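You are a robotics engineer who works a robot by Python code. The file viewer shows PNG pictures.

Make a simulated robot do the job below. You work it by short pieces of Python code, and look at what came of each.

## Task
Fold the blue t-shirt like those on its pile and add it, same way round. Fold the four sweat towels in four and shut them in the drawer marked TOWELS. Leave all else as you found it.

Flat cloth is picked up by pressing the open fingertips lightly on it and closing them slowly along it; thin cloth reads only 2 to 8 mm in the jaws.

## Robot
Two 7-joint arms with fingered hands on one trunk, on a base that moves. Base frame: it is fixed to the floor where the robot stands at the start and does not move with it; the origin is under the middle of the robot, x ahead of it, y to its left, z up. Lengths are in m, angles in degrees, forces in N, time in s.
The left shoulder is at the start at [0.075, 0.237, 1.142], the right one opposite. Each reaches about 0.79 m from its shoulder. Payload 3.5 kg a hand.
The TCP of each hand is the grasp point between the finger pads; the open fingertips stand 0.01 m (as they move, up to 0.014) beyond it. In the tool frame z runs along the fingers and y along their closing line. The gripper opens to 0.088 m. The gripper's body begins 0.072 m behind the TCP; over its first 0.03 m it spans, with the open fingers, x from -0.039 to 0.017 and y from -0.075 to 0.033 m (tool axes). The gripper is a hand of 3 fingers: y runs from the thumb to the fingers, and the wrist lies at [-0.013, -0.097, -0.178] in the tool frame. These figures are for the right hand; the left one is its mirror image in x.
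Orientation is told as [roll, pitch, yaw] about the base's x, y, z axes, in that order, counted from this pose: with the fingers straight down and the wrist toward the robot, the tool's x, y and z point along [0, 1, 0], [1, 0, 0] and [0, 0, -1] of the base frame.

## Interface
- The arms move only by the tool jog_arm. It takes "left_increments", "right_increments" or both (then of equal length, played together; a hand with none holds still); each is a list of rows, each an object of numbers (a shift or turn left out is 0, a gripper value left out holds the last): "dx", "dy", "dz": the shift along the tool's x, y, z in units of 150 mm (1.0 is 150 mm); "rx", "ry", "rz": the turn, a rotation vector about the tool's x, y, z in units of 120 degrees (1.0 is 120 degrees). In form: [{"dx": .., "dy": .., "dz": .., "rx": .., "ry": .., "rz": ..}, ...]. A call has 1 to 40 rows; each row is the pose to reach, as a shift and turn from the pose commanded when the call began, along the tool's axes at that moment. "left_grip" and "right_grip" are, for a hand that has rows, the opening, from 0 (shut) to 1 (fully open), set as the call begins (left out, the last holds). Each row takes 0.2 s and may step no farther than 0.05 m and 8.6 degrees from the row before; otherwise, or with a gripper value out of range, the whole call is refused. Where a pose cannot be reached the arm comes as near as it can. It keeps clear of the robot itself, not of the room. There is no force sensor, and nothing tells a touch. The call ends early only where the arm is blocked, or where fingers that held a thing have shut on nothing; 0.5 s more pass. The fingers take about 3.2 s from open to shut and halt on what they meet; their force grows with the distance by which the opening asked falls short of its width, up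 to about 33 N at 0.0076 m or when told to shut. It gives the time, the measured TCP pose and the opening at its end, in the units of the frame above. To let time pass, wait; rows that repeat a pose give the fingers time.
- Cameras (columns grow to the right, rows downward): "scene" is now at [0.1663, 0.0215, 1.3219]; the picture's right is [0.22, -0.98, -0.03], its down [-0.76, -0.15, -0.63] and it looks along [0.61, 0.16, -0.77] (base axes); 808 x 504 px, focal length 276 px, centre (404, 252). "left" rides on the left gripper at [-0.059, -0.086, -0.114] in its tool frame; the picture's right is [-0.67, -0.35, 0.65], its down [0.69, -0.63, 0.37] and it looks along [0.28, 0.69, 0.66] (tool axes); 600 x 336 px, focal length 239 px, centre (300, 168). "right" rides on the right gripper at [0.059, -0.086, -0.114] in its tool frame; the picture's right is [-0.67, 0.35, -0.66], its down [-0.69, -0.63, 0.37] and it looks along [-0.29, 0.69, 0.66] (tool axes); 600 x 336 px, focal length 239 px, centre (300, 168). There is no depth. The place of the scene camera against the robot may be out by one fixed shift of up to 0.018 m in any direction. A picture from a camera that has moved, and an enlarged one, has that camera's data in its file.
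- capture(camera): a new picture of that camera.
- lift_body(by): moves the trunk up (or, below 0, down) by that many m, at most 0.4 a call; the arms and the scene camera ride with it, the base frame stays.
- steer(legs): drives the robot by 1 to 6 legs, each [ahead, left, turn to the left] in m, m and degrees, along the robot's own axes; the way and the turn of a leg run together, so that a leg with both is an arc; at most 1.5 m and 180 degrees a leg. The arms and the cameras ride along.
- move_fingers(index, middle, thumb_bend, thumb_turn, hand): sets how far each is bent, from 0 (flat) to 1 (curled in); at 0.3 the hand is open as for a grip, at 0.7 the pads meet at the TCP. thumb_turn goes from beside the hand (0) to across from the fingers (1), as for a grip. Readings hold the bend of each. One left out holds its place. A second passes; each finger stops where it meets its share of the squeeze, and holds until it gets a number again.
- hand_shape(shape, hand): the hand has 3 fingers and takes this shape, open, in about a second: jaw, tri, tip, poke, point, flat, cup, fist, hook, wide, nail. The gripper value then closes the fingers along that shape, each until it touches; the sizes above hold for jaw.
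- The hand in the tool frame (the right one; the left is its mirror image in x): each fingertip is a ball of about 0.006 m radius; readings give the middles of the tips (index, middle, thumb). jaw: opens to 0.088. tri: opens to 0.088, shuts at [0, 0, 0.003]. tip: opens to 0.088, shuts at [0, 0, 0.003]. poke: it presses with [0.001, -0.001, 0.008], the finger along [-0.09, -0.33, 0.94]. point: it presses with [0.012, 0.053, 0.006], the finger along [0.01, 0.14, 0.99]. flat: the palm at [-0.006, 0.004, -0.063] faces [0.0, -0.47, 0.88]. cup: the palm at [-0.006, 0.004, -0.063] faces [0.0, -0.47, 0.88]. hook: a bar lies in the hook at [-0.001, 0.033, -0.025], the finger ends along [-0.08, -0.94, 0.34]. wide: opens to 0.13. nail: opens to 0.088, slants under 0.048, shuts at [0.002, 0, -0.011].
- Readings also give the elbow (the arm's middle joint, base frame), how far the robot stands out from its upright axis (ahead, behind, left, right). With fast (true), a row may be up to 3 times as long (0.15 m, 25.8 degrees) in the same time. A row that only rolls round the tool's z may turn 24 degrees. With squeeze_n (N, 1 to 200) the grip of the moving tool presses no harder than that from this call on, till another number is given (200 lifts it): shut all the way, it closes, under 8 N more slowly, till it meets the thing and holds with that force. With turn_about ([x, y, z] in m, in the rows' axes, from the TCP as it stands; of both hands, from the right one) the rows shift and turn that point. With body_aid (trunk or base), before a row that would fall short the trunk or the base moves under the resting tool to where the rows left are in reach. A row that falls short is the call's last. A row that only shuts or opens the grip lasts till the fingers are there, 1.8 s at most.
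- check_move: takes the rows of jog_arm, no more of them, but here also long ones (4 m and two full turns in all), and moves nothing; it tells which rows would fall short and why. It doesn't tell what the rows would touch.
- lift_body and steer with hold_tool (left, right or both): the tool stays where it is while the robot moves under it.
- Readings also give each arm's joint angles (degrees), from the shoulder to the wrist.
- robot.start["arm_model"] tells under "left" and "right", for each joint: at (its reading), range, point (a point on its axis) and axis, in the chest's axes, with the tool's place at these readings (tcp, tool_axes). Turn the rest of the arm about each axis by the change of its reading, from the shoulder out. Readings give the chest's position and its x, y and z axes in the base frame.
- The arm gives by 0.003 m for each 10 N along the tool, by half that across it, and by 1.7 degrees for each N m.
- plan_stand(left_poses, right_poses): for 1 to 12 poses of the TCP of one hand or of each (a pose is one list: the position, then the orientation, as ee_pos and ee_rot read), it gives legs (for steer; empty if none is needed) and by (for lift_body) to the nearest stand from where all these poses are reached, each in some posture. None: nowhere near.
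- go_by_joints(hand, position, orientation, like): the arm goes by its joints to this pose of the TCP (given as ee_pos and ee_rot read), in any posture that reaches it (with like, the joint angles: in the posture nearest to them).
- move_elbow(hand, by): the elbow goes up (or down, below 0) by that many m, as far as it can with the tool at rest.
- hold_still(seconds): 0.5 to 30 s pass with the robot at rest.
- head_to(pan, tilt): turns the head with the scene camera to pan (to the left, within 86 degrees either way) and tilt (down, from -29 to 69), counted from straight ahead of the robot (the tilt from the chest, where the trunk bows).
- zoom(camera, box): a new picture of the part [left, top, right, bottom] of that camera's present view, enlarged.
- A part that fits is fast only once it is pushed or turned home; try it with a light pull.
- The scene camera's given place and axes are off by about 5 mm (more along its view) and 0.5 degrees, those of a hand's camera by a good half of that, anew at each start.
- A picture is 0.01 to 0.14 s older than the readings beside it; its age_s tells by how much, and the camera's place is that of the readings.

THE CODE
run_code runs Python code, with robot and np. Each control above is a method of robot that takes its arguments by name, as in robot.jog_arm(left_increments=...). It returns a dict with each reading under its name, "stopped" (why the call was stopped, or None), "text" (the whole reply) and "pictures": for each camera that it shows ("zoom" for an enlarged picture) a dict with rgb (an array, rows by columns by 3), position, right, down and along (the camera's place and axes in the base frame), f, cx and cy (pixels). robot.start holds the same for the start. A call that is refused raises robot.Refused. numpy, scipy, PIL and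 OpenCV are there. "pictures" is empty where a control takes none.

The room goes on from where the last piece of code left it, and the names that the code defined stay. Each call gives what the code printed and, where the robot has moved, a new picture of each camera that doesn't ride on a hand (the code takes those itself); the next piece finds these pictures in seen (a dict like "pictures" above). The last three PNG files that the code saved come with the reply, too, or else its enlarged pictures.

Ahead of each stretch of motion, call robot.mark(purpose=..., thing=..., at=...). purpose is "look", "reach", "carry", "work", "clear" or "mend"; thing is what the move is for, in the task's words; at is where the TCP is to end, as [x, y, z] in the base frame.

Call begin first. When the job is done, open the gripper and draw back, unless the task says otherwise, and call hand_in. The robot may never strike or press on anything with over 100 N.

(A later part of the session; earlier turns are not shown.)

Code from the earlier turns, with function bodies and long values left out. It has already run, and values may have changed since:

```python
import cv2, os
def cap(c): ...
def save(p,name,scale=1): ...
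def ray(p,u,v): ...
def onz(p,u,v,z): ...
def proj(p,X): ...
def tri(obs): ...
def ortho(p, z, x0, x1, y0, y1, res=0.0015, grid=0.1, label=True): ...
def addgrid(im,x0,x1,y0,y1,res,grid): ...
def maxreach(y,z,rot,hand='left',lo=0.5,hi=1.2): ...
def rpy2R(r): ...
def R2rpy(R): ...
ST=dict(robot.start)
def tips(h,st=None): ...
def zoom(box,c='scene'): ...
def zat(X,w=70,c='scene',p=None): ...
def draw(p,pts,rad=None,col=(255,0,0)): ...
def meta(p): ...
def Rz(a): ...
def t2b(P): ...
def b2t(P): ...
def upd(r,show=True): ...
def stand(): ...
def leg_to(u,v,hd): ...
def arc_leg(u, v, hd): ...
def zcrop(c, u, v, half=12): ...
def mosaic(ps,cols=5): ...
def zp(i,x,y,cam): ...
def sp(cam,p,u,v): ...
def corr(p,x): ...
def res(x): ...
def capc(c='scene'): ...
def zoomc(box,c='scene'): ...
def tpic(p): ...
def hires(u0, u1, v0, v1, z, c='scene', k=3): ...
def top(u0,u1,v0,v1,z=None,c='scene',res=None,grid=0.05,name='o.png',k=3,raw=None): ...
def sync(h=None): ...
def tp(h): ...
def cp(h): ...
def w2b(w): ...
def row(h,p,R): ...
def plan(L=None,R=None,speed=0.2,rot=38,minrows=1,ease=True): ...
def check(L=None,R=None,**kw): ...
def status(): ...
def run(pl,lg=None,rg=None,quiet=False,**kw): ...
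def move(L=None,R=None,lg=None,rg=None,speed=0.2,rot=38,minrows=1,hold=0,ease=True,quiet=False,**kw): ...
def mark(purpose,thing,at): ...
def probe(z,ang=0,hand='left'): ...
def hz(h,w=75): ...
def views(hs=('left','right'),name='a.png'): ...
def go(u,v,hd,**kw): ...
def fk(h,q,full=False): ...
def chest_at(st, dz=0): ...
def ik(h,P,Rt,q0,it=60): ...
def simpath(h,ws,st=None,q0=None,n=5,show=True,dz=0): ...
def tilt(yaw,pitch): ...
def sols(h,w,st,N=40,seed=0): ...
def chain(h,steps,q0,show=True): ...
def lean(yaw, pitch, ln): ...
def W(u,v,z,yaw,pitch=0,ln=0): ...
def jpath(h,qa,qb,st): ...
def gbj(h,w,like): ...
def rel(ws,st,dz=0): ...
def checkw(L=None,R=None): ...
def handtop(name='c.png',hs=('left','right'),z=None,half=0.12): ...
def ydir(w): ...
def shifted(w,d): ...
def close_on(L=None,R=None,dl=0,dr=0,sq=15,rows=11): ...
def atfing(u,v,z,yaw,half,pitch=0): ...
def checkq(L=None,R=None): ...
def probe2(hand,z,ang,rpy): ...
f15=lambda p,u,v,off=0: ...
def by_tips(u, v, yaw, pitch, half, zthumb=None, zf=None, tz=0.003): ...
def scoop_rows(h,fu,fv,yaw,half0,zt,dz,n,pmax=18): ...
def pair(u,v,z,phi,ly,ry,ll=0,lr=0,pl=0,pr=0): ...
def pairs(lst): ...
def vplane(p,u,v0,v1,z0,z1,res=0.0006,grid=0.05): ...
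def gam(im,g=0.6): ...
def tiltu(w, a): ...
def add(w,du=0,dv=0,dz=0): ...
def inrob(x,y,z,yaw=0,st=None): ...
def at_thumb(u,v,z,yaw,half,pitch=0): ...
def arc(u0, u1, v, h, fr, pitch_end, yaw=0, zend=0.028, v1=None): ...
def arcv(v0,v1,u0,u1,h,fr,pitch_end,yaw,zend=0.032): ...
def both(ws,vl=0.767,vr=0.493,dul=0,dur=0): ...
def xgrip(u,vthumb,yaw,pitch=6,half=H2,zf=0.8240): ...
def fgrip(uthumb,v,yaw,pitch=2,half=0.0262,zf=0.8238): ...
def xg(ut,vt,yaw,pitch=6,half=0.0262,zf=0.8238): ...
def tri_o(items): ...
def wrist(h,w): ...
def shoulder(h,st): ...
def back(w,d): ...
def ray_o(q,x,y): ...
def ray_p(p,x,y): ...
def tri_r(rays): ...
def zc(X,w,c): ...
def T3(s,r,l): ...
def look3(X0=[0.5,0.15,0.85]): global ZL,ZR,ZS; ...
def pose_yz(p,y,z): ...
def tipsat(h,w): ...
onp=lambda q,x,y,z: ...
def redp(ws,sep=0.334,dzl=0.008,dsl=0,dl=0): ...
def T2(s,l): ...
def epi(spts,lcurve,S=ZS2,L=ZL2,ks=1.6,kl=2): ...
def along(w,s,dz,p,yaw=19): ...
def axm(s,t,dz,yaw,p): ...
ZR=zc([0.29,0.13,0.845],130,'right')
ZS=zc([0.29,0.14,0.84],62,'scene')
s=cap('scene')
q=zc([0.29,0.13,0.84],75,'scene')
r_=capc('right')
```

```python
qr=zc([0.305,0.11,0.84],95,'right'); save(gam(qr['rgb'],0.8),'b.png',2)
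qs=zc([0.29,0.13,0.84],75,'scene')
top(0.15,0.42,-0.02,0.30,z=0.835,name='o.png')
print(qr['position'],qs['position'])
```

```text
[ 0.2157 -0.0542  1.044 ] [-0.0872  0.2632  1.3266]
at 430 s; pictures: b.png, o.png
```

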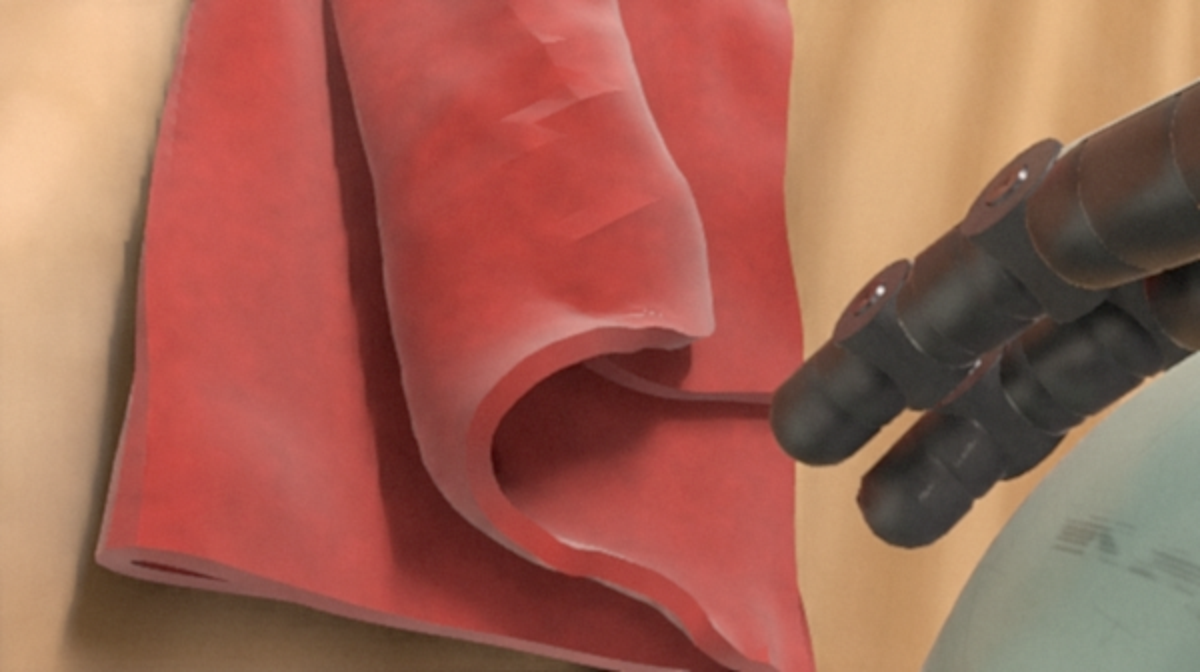

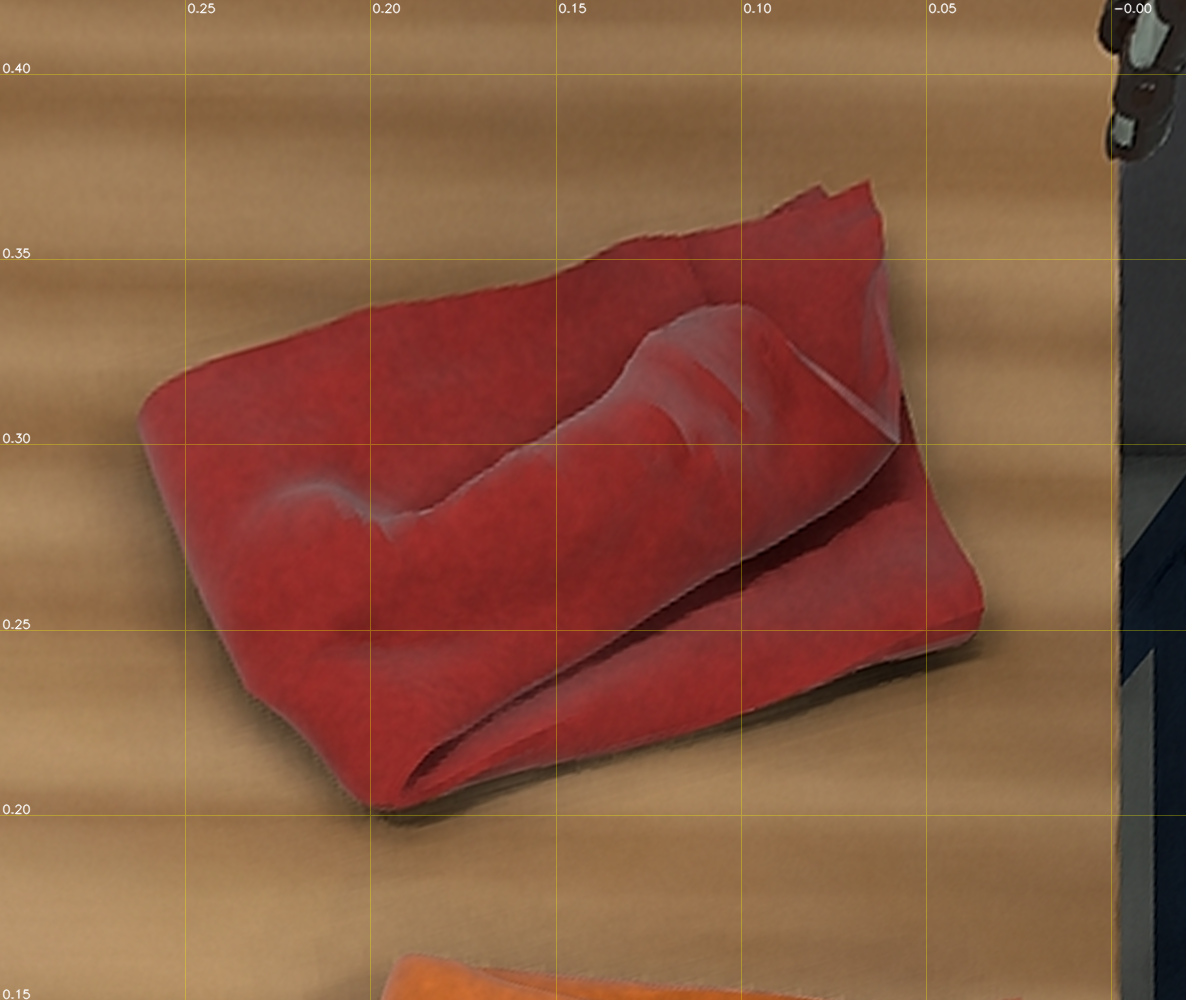

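```python
def T2(a,b): return tri_r([ray_p(qr,a[0]/2,a[1]/2),ray_p(qs,b[0]/2,b[1]/2)])
for nm,a,b in [('corner',(712,330),(1020,425)),('corner2',(712,330),(990,405)),('C side',(478,440),(1120,520)),('C low',(570,550),(1212,598)),('top edge far',(795,396),(915,325)),('top edge in',(680,394),(945,395)),('near corner',(100,555),(1348,850))]:
    print(nm,T2(a,b))
print(ST['right_fingertips'])
```

```text
corner (array([0.313 , 0.1041, 0.864 ]), [0.0024, 0.0024])
corner2 (array([0.3171, 0.1086, 0.8604]), [0.0005, 0.0005])
C side (array([0.2962, 0.0787, 0.848 ]), [0.0075, 0.0075])
C low (array([0.3032, 0.0618, 0.8446]), [0.0075, 0.0075])
top edge far (array([0.3466, 0.1189, 0.846 ]), [0.0005, 0.0005])
top edge in (array([0.329, 0.111, 0.841]), [0.0034, 0.0034])
near corner (array([0.249 , 0.0361, 0.8366]), [0.0003, 0.0003])
[[0.0048, 0.0269, 0.0044], [-0.0087, 0.0268, 0.0033], [0.0007, -0.0283, 0.0029]]
at 430 s; pictures: none, as the robot has not moved
```

```python
yw=42
def rk(u,v,z,p=22): return by_tips(u,v,yw,p,0.05,zf=z)
path=[rk(0.345,0.125,0.905,16),rk(0.350,0.141,0.868),rk(0.343,0.135,0.849),rk(0.317,0.112,0.848),rk(0.28,0.079,0.851),rk(0.245,0.048,0.853),rk(0.225,0.028,0.875),rk(0.225,0.015,0.93,10)]
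print(np.round(path,3)); print(checkq(R=path)); check(R=path,speed=0.1)
```

```text
[[ 0.31   0.094  0.922  0.    16.    42.   ]
 [ 0.317  0.111  0.89   0.    22.    42.   ]
 [ 0.31   0.105  0.871  0.    22.    42.   ]
 [ 0.284  0.082  0.87   0.    22.    42.   ]
 [ 0.247  0.049  0.873  0.    22.    42.   ]
 [ 0.212  0.018  0.875  0.    22.    42.   ]
 [ 0.192 -0.002  0.897  0.    22.    42.   ]
 [ 0.189 -0.018  0.942  0.    10.    42.   ]]
every row is in reach
20 rows: every row is in reach
at 430 s; pictures: scene
```

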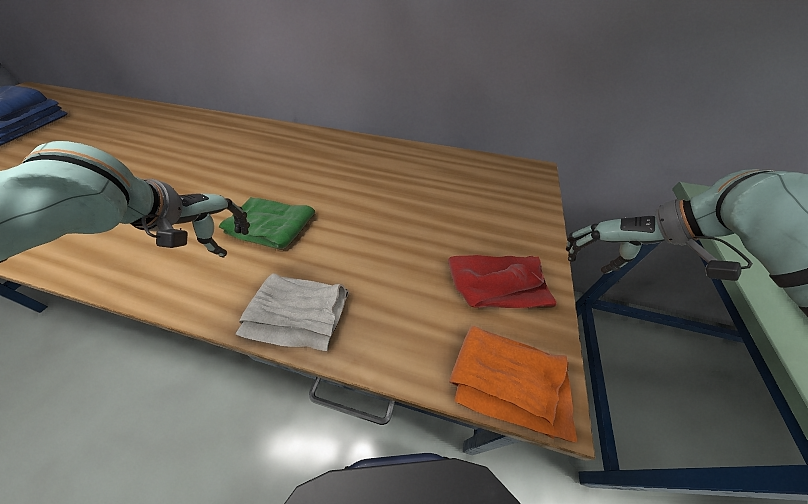

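```python
mark('mend','red sweat towel',path[5])
move(R=path[:3],rg=1.0,speed=0.14,quiet=True)
print(b2t(tips('right')))
move(R=path[3:5],speed=0.07,ease=False)
print(b2t(tips('right')))
views(('right',),'a.png')
```

```text
[[0.3398 0.1383 0.8509]
 [0.3497 0.1273 0.8492]
 [0.2754 0.0748 0.8897]]
left at [ 0.141   0.629   0.9642 -0.2     0.4    -0.    ] err mm [ 1.  -1.  -0.8] w 0.0394 elbow [-0.22   0.758  1.144] [61.8, 81.1, -49.3, 116.5, 89.4, -68.9, 54.3]
right at [ 0.2476  0.0491  0.8736  0.     22.1    42.1   ] err mm [1.  0.2 0.4] w 0.08 elbow [ 0.081 -0.218  1.072] [32.0, 76.1, -26.2, 118.2, 100.4, -93.6, 49.4]
t 434.1 stand [-0.2538  0.2105 20.3   ] chest [-0.236   0.2163  1.1388] [-0.216, 0.238]
[[0.2773 0.0823 0.8528]
 [0.2872 0.0713 0.8512]
 [0.2129 0.0187 0.8915]]
at 437 s; pictures: scene, a.png
```

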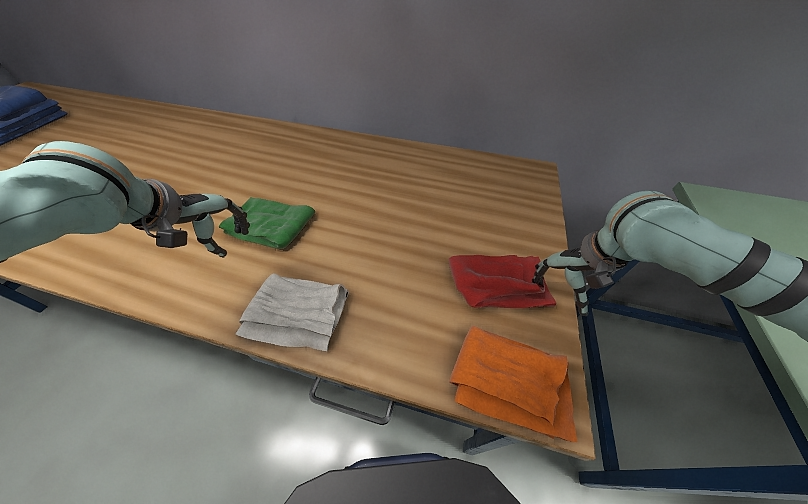

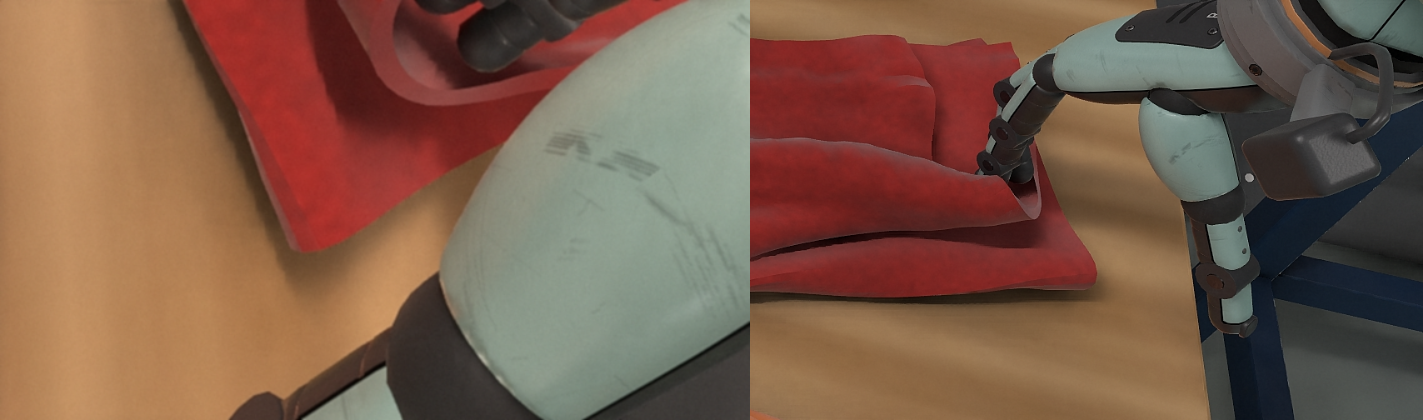

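```python
qr=zc([0.28,0.09,0.85],130,'right'); save(gam(qr['rgb'],0.8),'b.png',2)
qs=zc([0.29,0.13,0.84],75,'scene'); save(qs,'a.png',2)
top(0.15,0.42,-0.02,0.30,z=0.848,name='o.png')
```

```text
at 443 s; pictures: b.png, a.png, o.png
```

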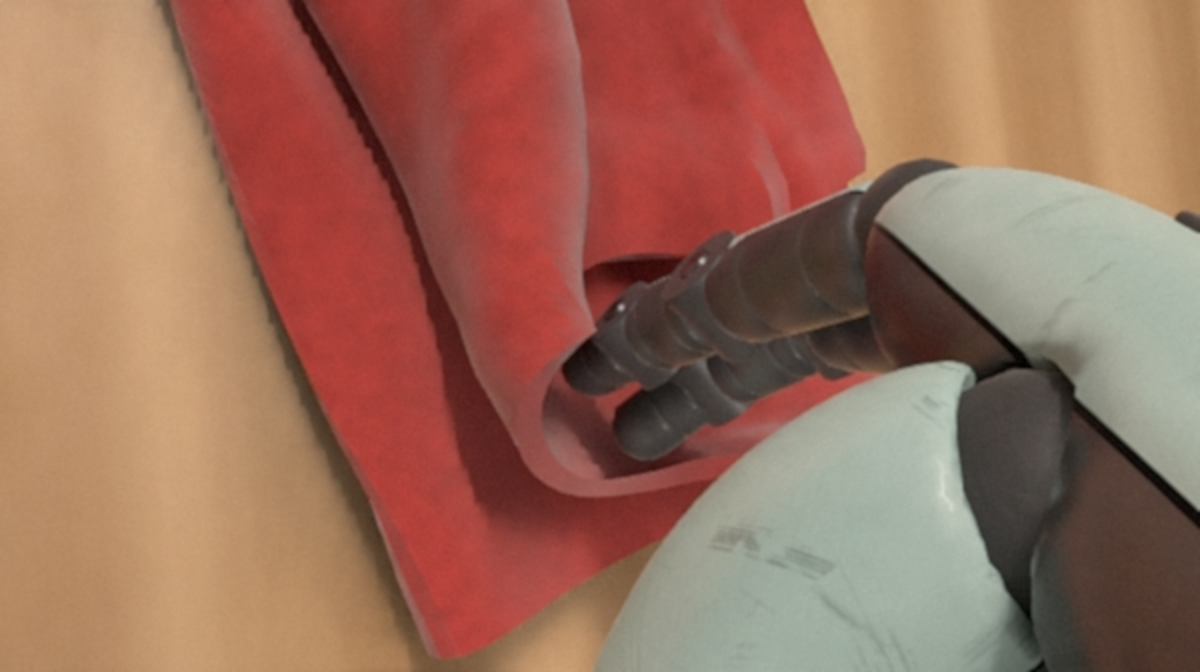

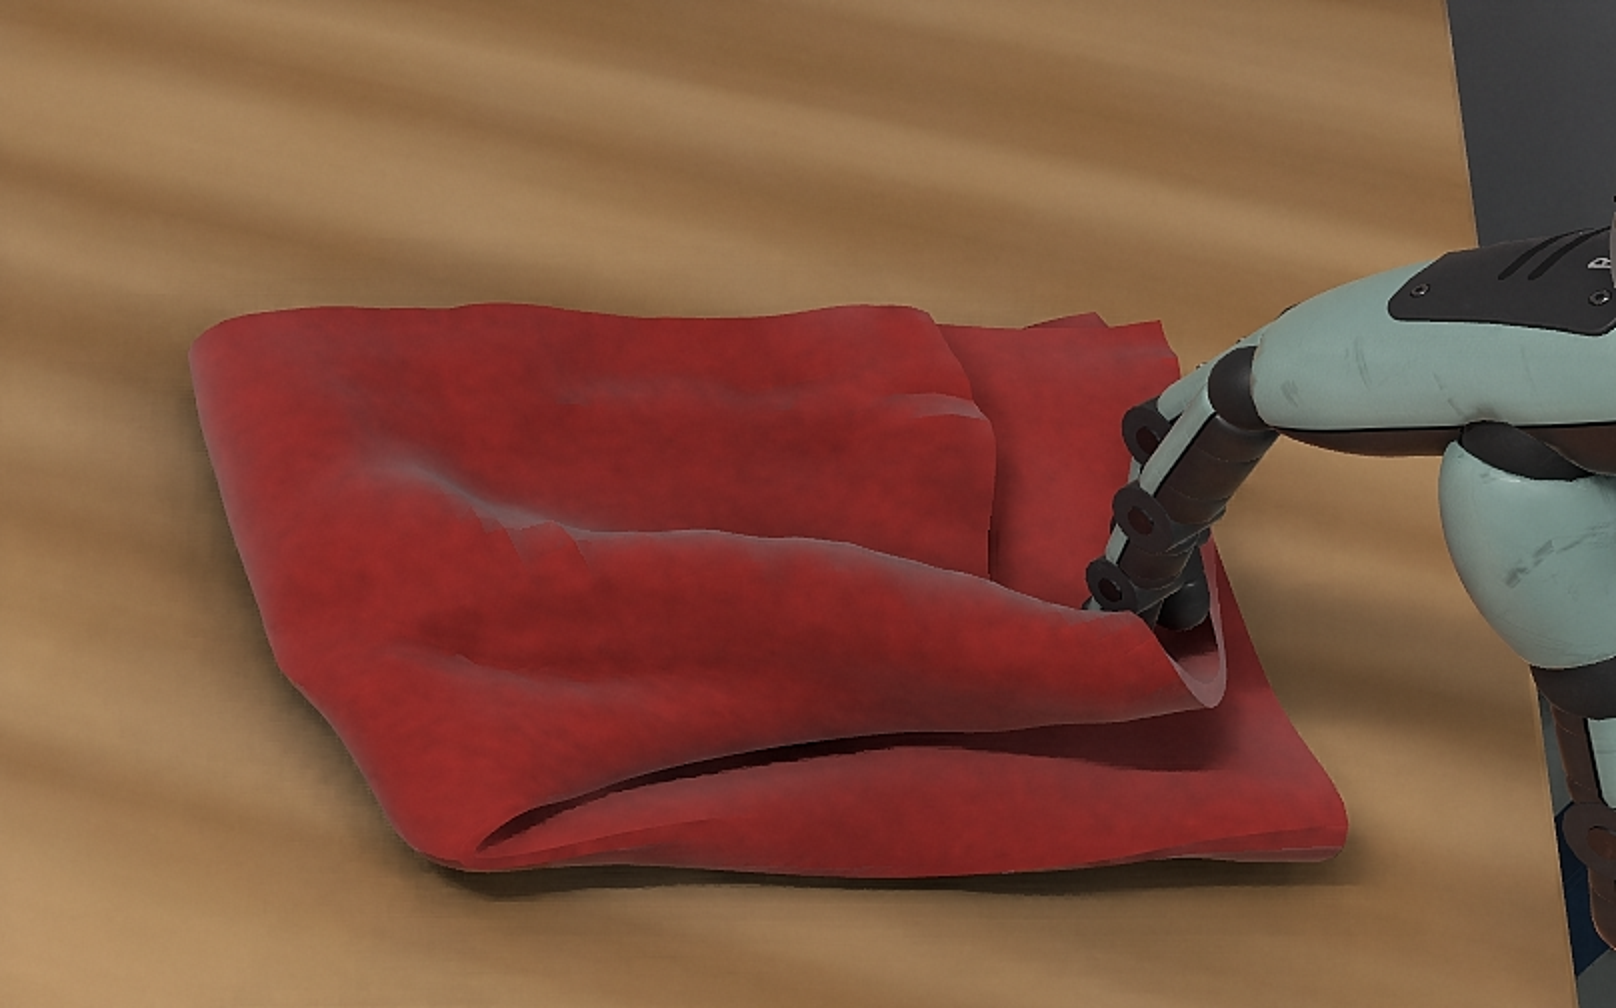

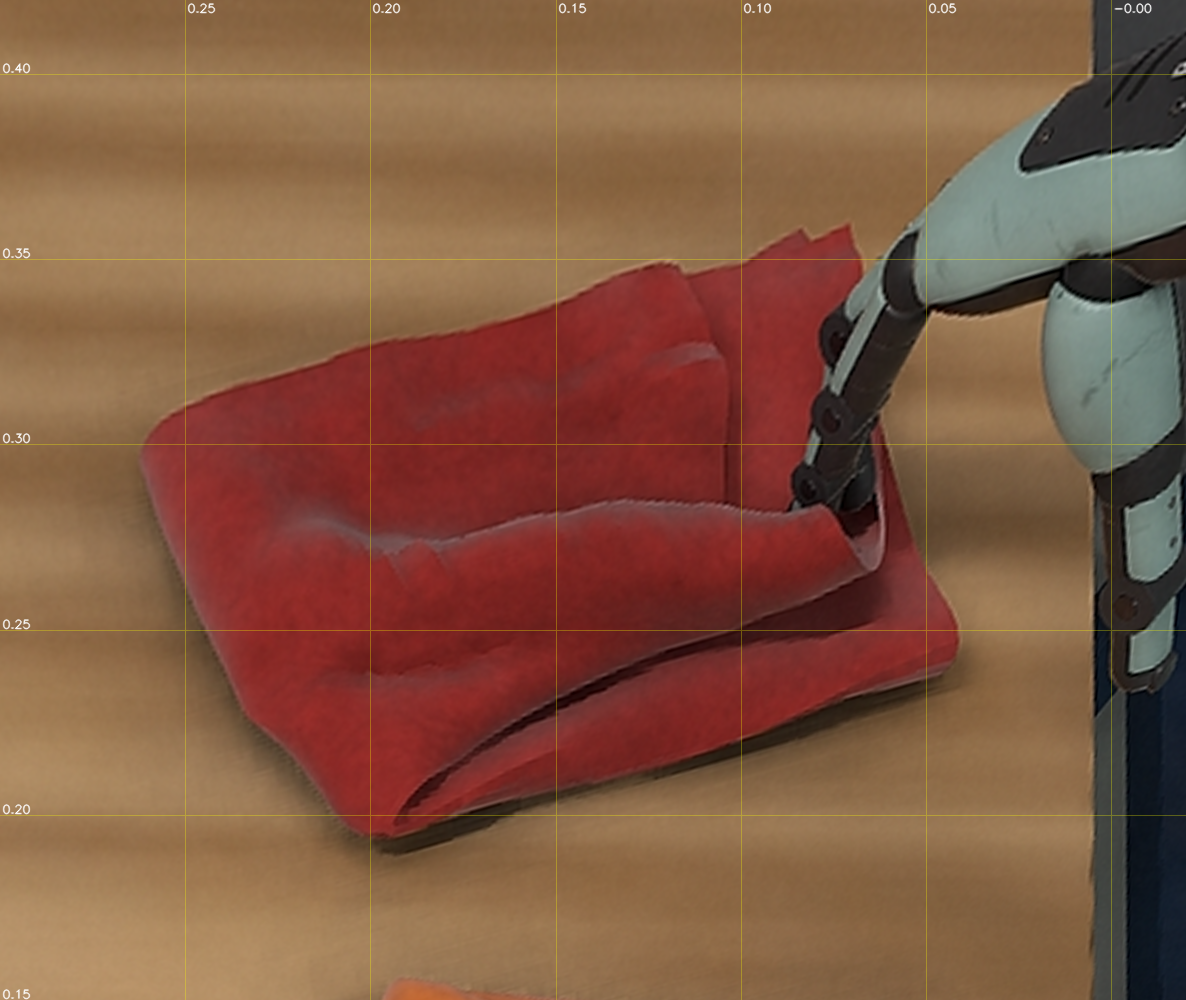

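```python
p2=[rk(0.255,0.070,0.852),rk(0.228,0.060,0.853),rk(0.207,0.045,0.872),rk(0.215,0.01,0.93,10)]
print(checkq(R=p2))
mark('mend','red sweat towel',p2[-1])
move(R=p2,speed=0.075)
qr=zc([0.29,0.11,0.84],130,'right'); save(gam(qr['rgb'],0.8),'b.png',2)
qs=zc([0.29,0.13,0.84],75,'scene'); save(qs,'a.png',2)
top(0.15,0.42,-0.02,0.30,z=0.84,name='o.png')
```

```text
every row is in reach
left at [ 0.1412  0.6289  0.9642 -0.2     0.4    -0.    ] err mm [ 1.2 -1.1 -0.8] w 0.0394 elbow [-0.219  0.758  1.144] [61.9, 81.1, -49.3, 116.4, 89.4, -68.9, 54.2]
right at [ 0.1802 -0.0233  0.9433  0.2    10.1    42.2   ] err mm [ 1.3 -0.8  1. ] w 0.08 elbow [-0.051 -0.291  1.116] [-24.7, 82.2, 34.2, 135.2, 105.7, -80.3, 35.9]
t 448.5 stand [-0.2538  0.2105 20.2   ] chest [-0.2365  0.2158  1.1387] [-0.216, 0.238]
at 454 s; pictures: scene, b.png, a.png, o.png
```

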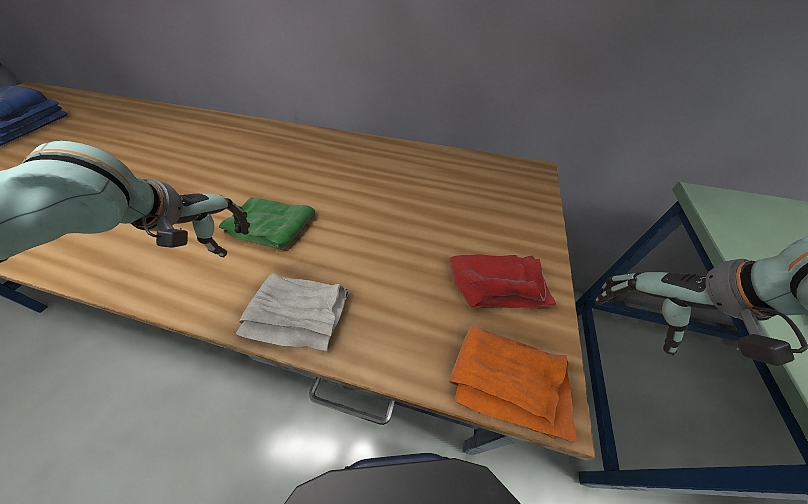

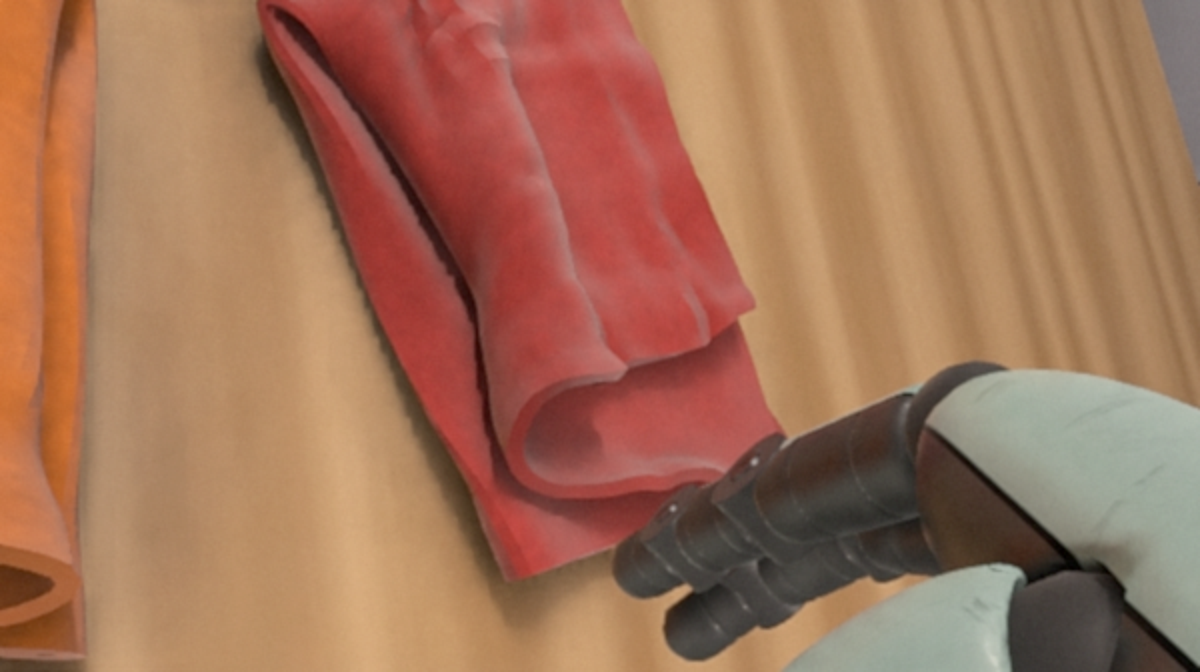

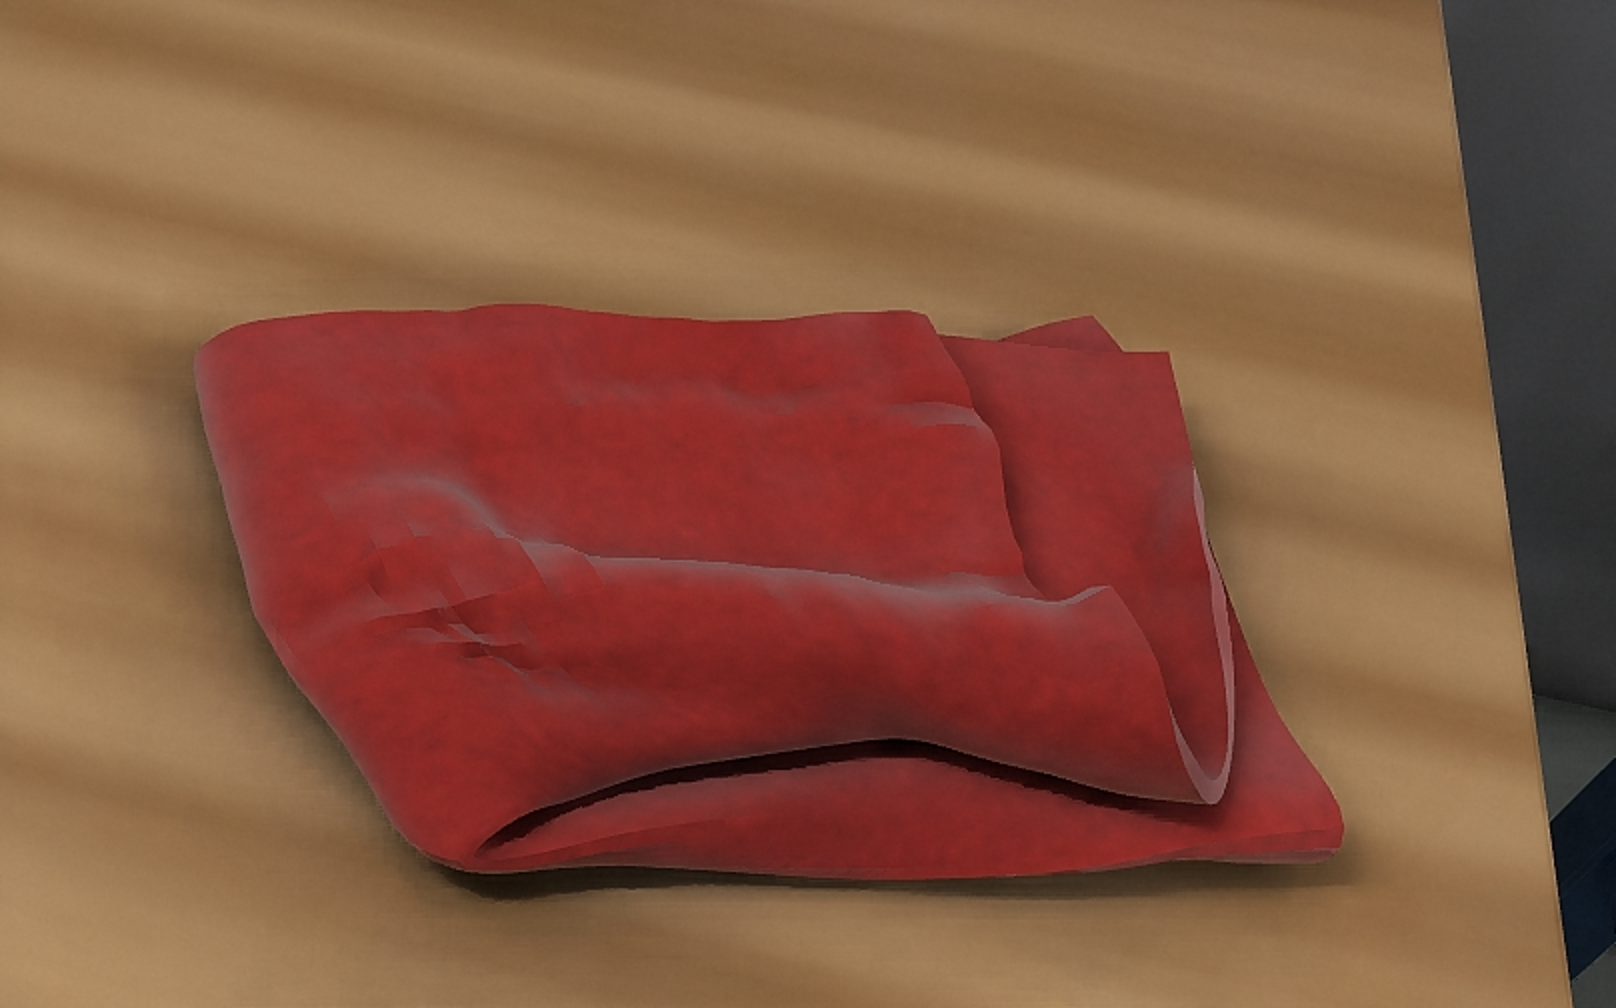

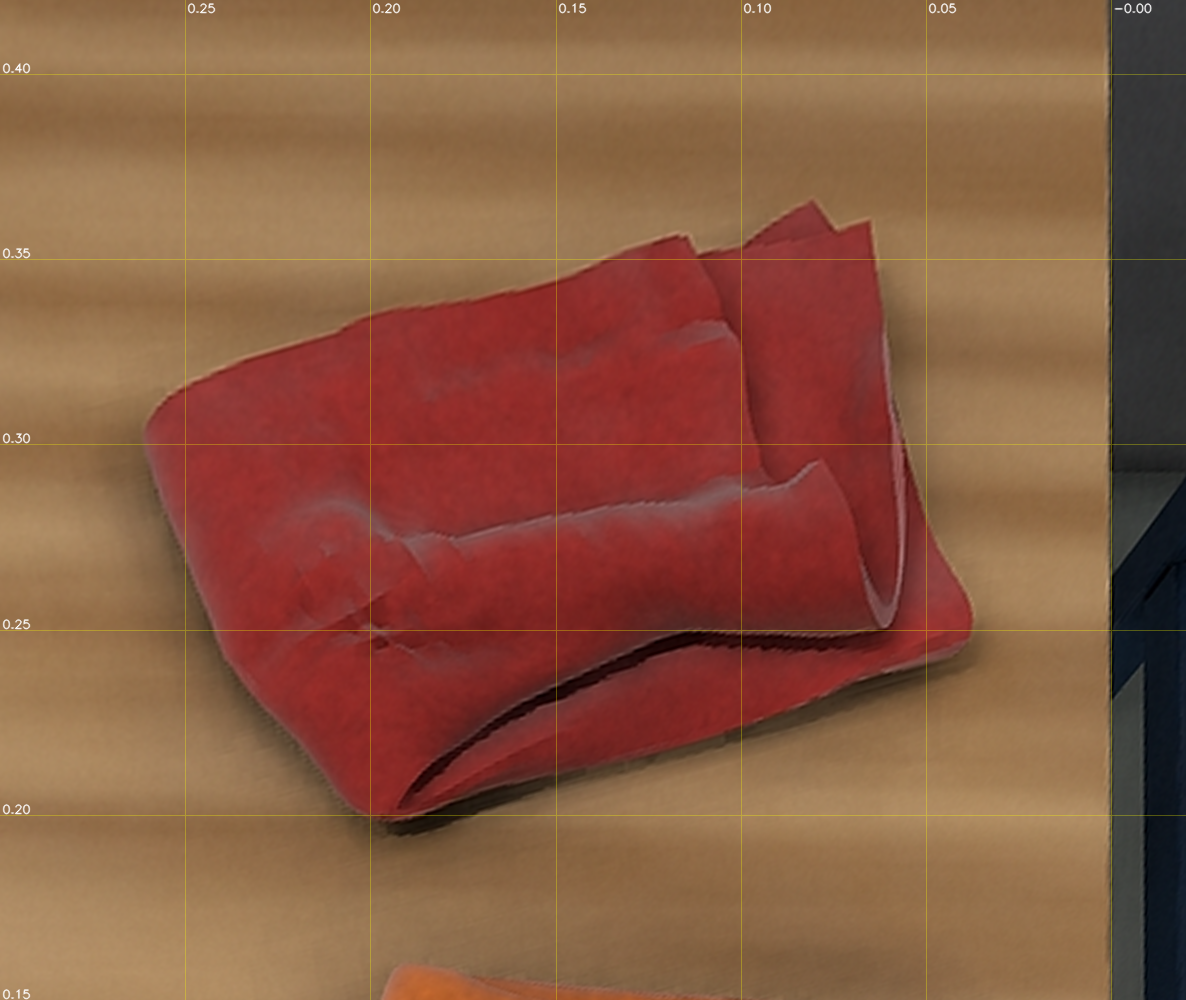

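```python
yw=45
p3=[rk(0.29,0.15,0.90,18),rk(0.316,0.172,0.868),rk(0.320,0.165,0.841),rk(0.333,0.127,0.841)]
print(checkq(R=p3))
mark('mend','red sweat towel',p3[-1])
move(R=p3[:3],speed=0.15,quiet=True)
a0=zc([0.29,0.13,0.84],75,'scene')
move(R=p3[3:],speed=0.05)
a1=zc([0.29,0.13,0.84],75,'scene')
save(np.vstack([a0['rgb'],a1['rgb']]),'a.png',1.3)
qr=zc([0.32,0.12,0.84],130,'right'); save(gam(qr['rgb'],0.8),'b.png',2)
print(b2t(tips('right')))
```

```text
every row is in reach
left at [ 0.141   0.6293  0.9641 -0.2     0.4    -0.    ] err mm [ 1.  -0.7 -0.9] w 0.0394 elbow [-0.22   0.758  1.144] [61.8, 81.2, -49.3, 116.6, 89.3, -68.8, 54.3]
right at [ 0.3019  0.0945  0.8631  0.1    22.     45.2   ] err mm [ 0.7 -0.7 -0.1] w 0.0818 elbow [ 0.126 -0.166  1.055] [46.3, 66.4, -36.9, 103.7, 99.2, -95.0, 43.8]
t 462.8 stand [-0.2538  0.2105 20.2   ] chest [-0.2359  0.2167  1.139 ] [-0.216, 0.238]
[[0.3298 0.1293 0.8424]
 [0.3399 0.1207 0.8417]
 [0.2689 0.0622 0.8809]]
at 467 s; pictures: scene, a.png, b.png
```

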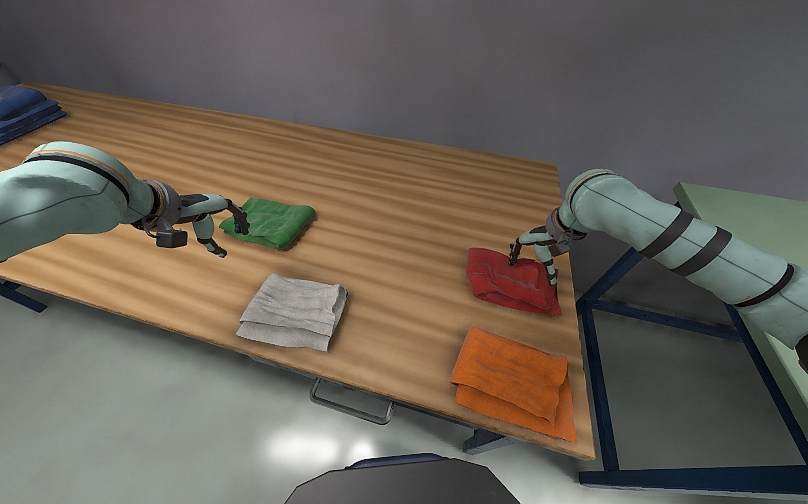

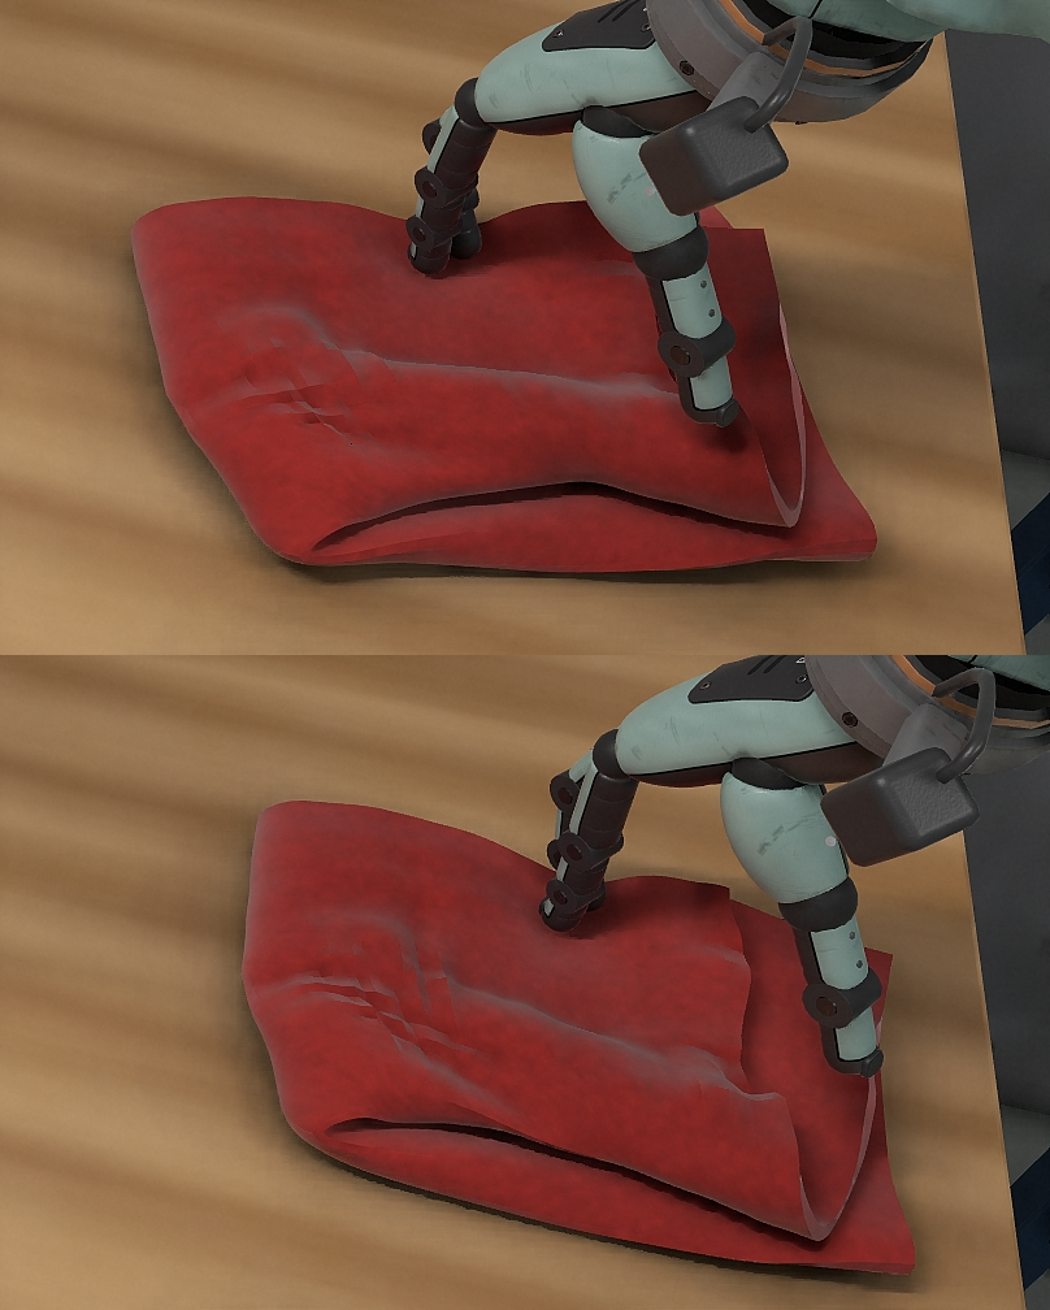

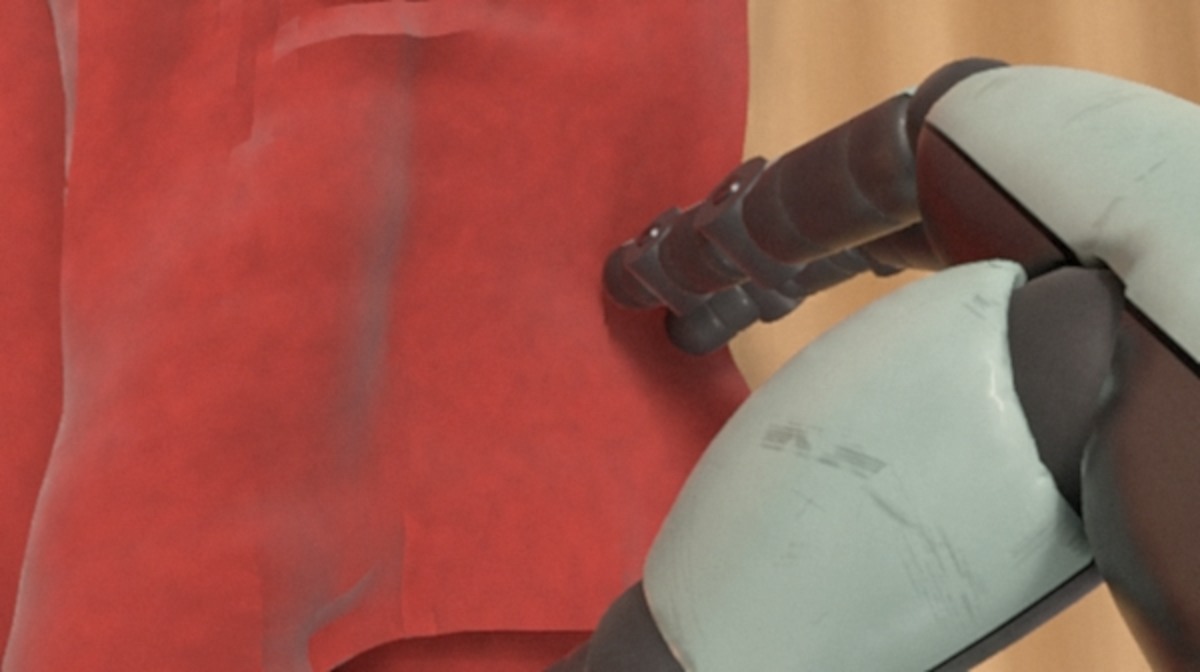

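```python
top(0.15,0.42,-0.02,0.30,z=0.845,name='o.png')
save(capc('right'),'b.png',2)
print({k:v for k,v in ST.items() if k not in('pictures','text')})
```

```text
{'stopped': None, 'time_s': 462.8, 'left_ee_pos': [0.8311, 0.1373, 0.9641], 'left_ee_rot': [-0.2, 0.4, 6.2], 'left_grip_width': 0.0394, 'left_shape': 'jaw', 'left_bend': [0.52, 0.52, 0.53, 1.0], 'left_fingertips': [[-0.0048, 0.0258, 0.0035], [0.0091, 0.0264, 0.0031], [0.0003, -0.0269, 0.002]], 'left_joint angles': [61.8, 81.2, -49.3, 116.6, 89.3, -68.8, 54.3], 'left_elbow': [0.458, 0.226, 1.144], 'right_ee_pos': [1.0489, -0.377, 0.8631], 'right_ee_rot': [0.1, 22.0, 51.4], 'right_grip_width': 0.0818, 'right_shape': 'jaw', 'right_bend': [0.3, 0.3, 0.35, 0.97], 'right_fingertips': [[0.0047, 0.0488, 0.0026], [-0.0085, 0.05, 0.0029], [0.0007, -0.0495, 0.0008]], 'right_joint angles': [46.3, 66.4, -36.9, 103.7, 99.2, -95.0, 43.8], 'right_elbow': [0.902, -0.655, 1.055], 'trunk travel left (down, up)': [-0.216, 0.238], 'robot x, y, heading': [0.4839, -0.3217, 26.4], 'stands out': [0.57, 0.25, 0.57, 0.56], 'chest position': [0.501, -0.3136, 1.139], 'chest axes': [[0.8863, 0.437, -0.153], [-0.4423, 0.8969, -0.0002], [0.1372, 0.0678, 0.9882]], 'head pan, tilt': [-5.0, 42.0], 'arm_model': {'left': {'at': [67.17, 63.04, -60.39, 116.11, 71.83, -89.16, 97.34], 'range': [[-66.0, 170.0], [-23.0, 147.0], [-147.0, 147.0], [2.0, 144.0], [-164.0, 164.0], [-164.0, 164.0], [-172.0, 172.0]], 'point': [[0.0364, 0.1734, 0.0007], [0.0547, 0.2372, 0.0124], [0.1127, 0.3063, 0.0084], [0.2702, 0.4491, -0.0002], [0.3337, 0.3773, 0.0031], [0.4126, 0.1998, 0.0117], [0.4521, 0.1998, -0.0266]], 'axis': [[0.0009, -0.9554, -0.2952], [0.3853, -0.2721, 0.8818], [-0.6421, -0.7654, 0.0444], [-0.0075, -0.0517, -0.9986], [-0.4058, 0.9129, -0.0442], [-0.9569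, 0.1095, -0.2689], [-0.7182, 0.0006, 0.6959]], 'slides': [False, False, False, False, False, False, False], 'tcp': [0.5358, 0.187, -0.149], 'tool_axes': [[-0.0007, 1.0, -0.0016], [0.988, 0.001, 0.1548], [0.1548, -0.0014, -0.988]]}, 'right': {'at': [47.43, 81.36, -49.74, 131.0, -158.72, 78.54, -131.87], 'range': [[-66.0, 170.0], [-23.0, 147.0], [-147.0, 147.0], [2.0, 144.0], [-164.0, 164.0], [-164.0, 164.0], [-172.0, 172.0]], 'point': [[0.0364, -0.1726, 0.0009], [0.051, -0.2381, 0.0071], [0.08, -0.3237, 0.0058], [0.1749, -0.514, 0.0003], [0.2456, -0.4496, -0.0066], [0.3431, -0.2817, -0.0172], [0.3826, -0.2817, -0.0554]], 'axis': [[-0.001, -0.9552, 0.2958], [-0.6743, -0.2178, -0.7056], [0.3209, -0.947, -0.0143], [0.0847, 0.0137, 0.9963], [0.5014, 0.8635, -0.0545], [-0.0882, 0.5793, -0.8103], [0.7191, 0.0009, -0.6949]], 'slides': [False, False, False, False, False, False, False], 'tcp': [0.4665, -0.2688, -0.1777], 'tool_axes': [[0.0003, 1.0, 0.0016], [0.9877, -0.0006, 0.1561], [0.1561, 0.0015, -0.9877]]}}, "left joints allow a turn about the tool's z of": [100.0, -80.0], "right joints allow a turn about the tool's z of": [90.0, -90.0], 'cut short': 'leg 1', 'left hand out of reach, approached as far as the arm can': 'row 5 (row 5: the arm is stretched; short by 0.004 m and 0.0 degrees)'}
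at 468 s; pictures: o.png, b.png
```

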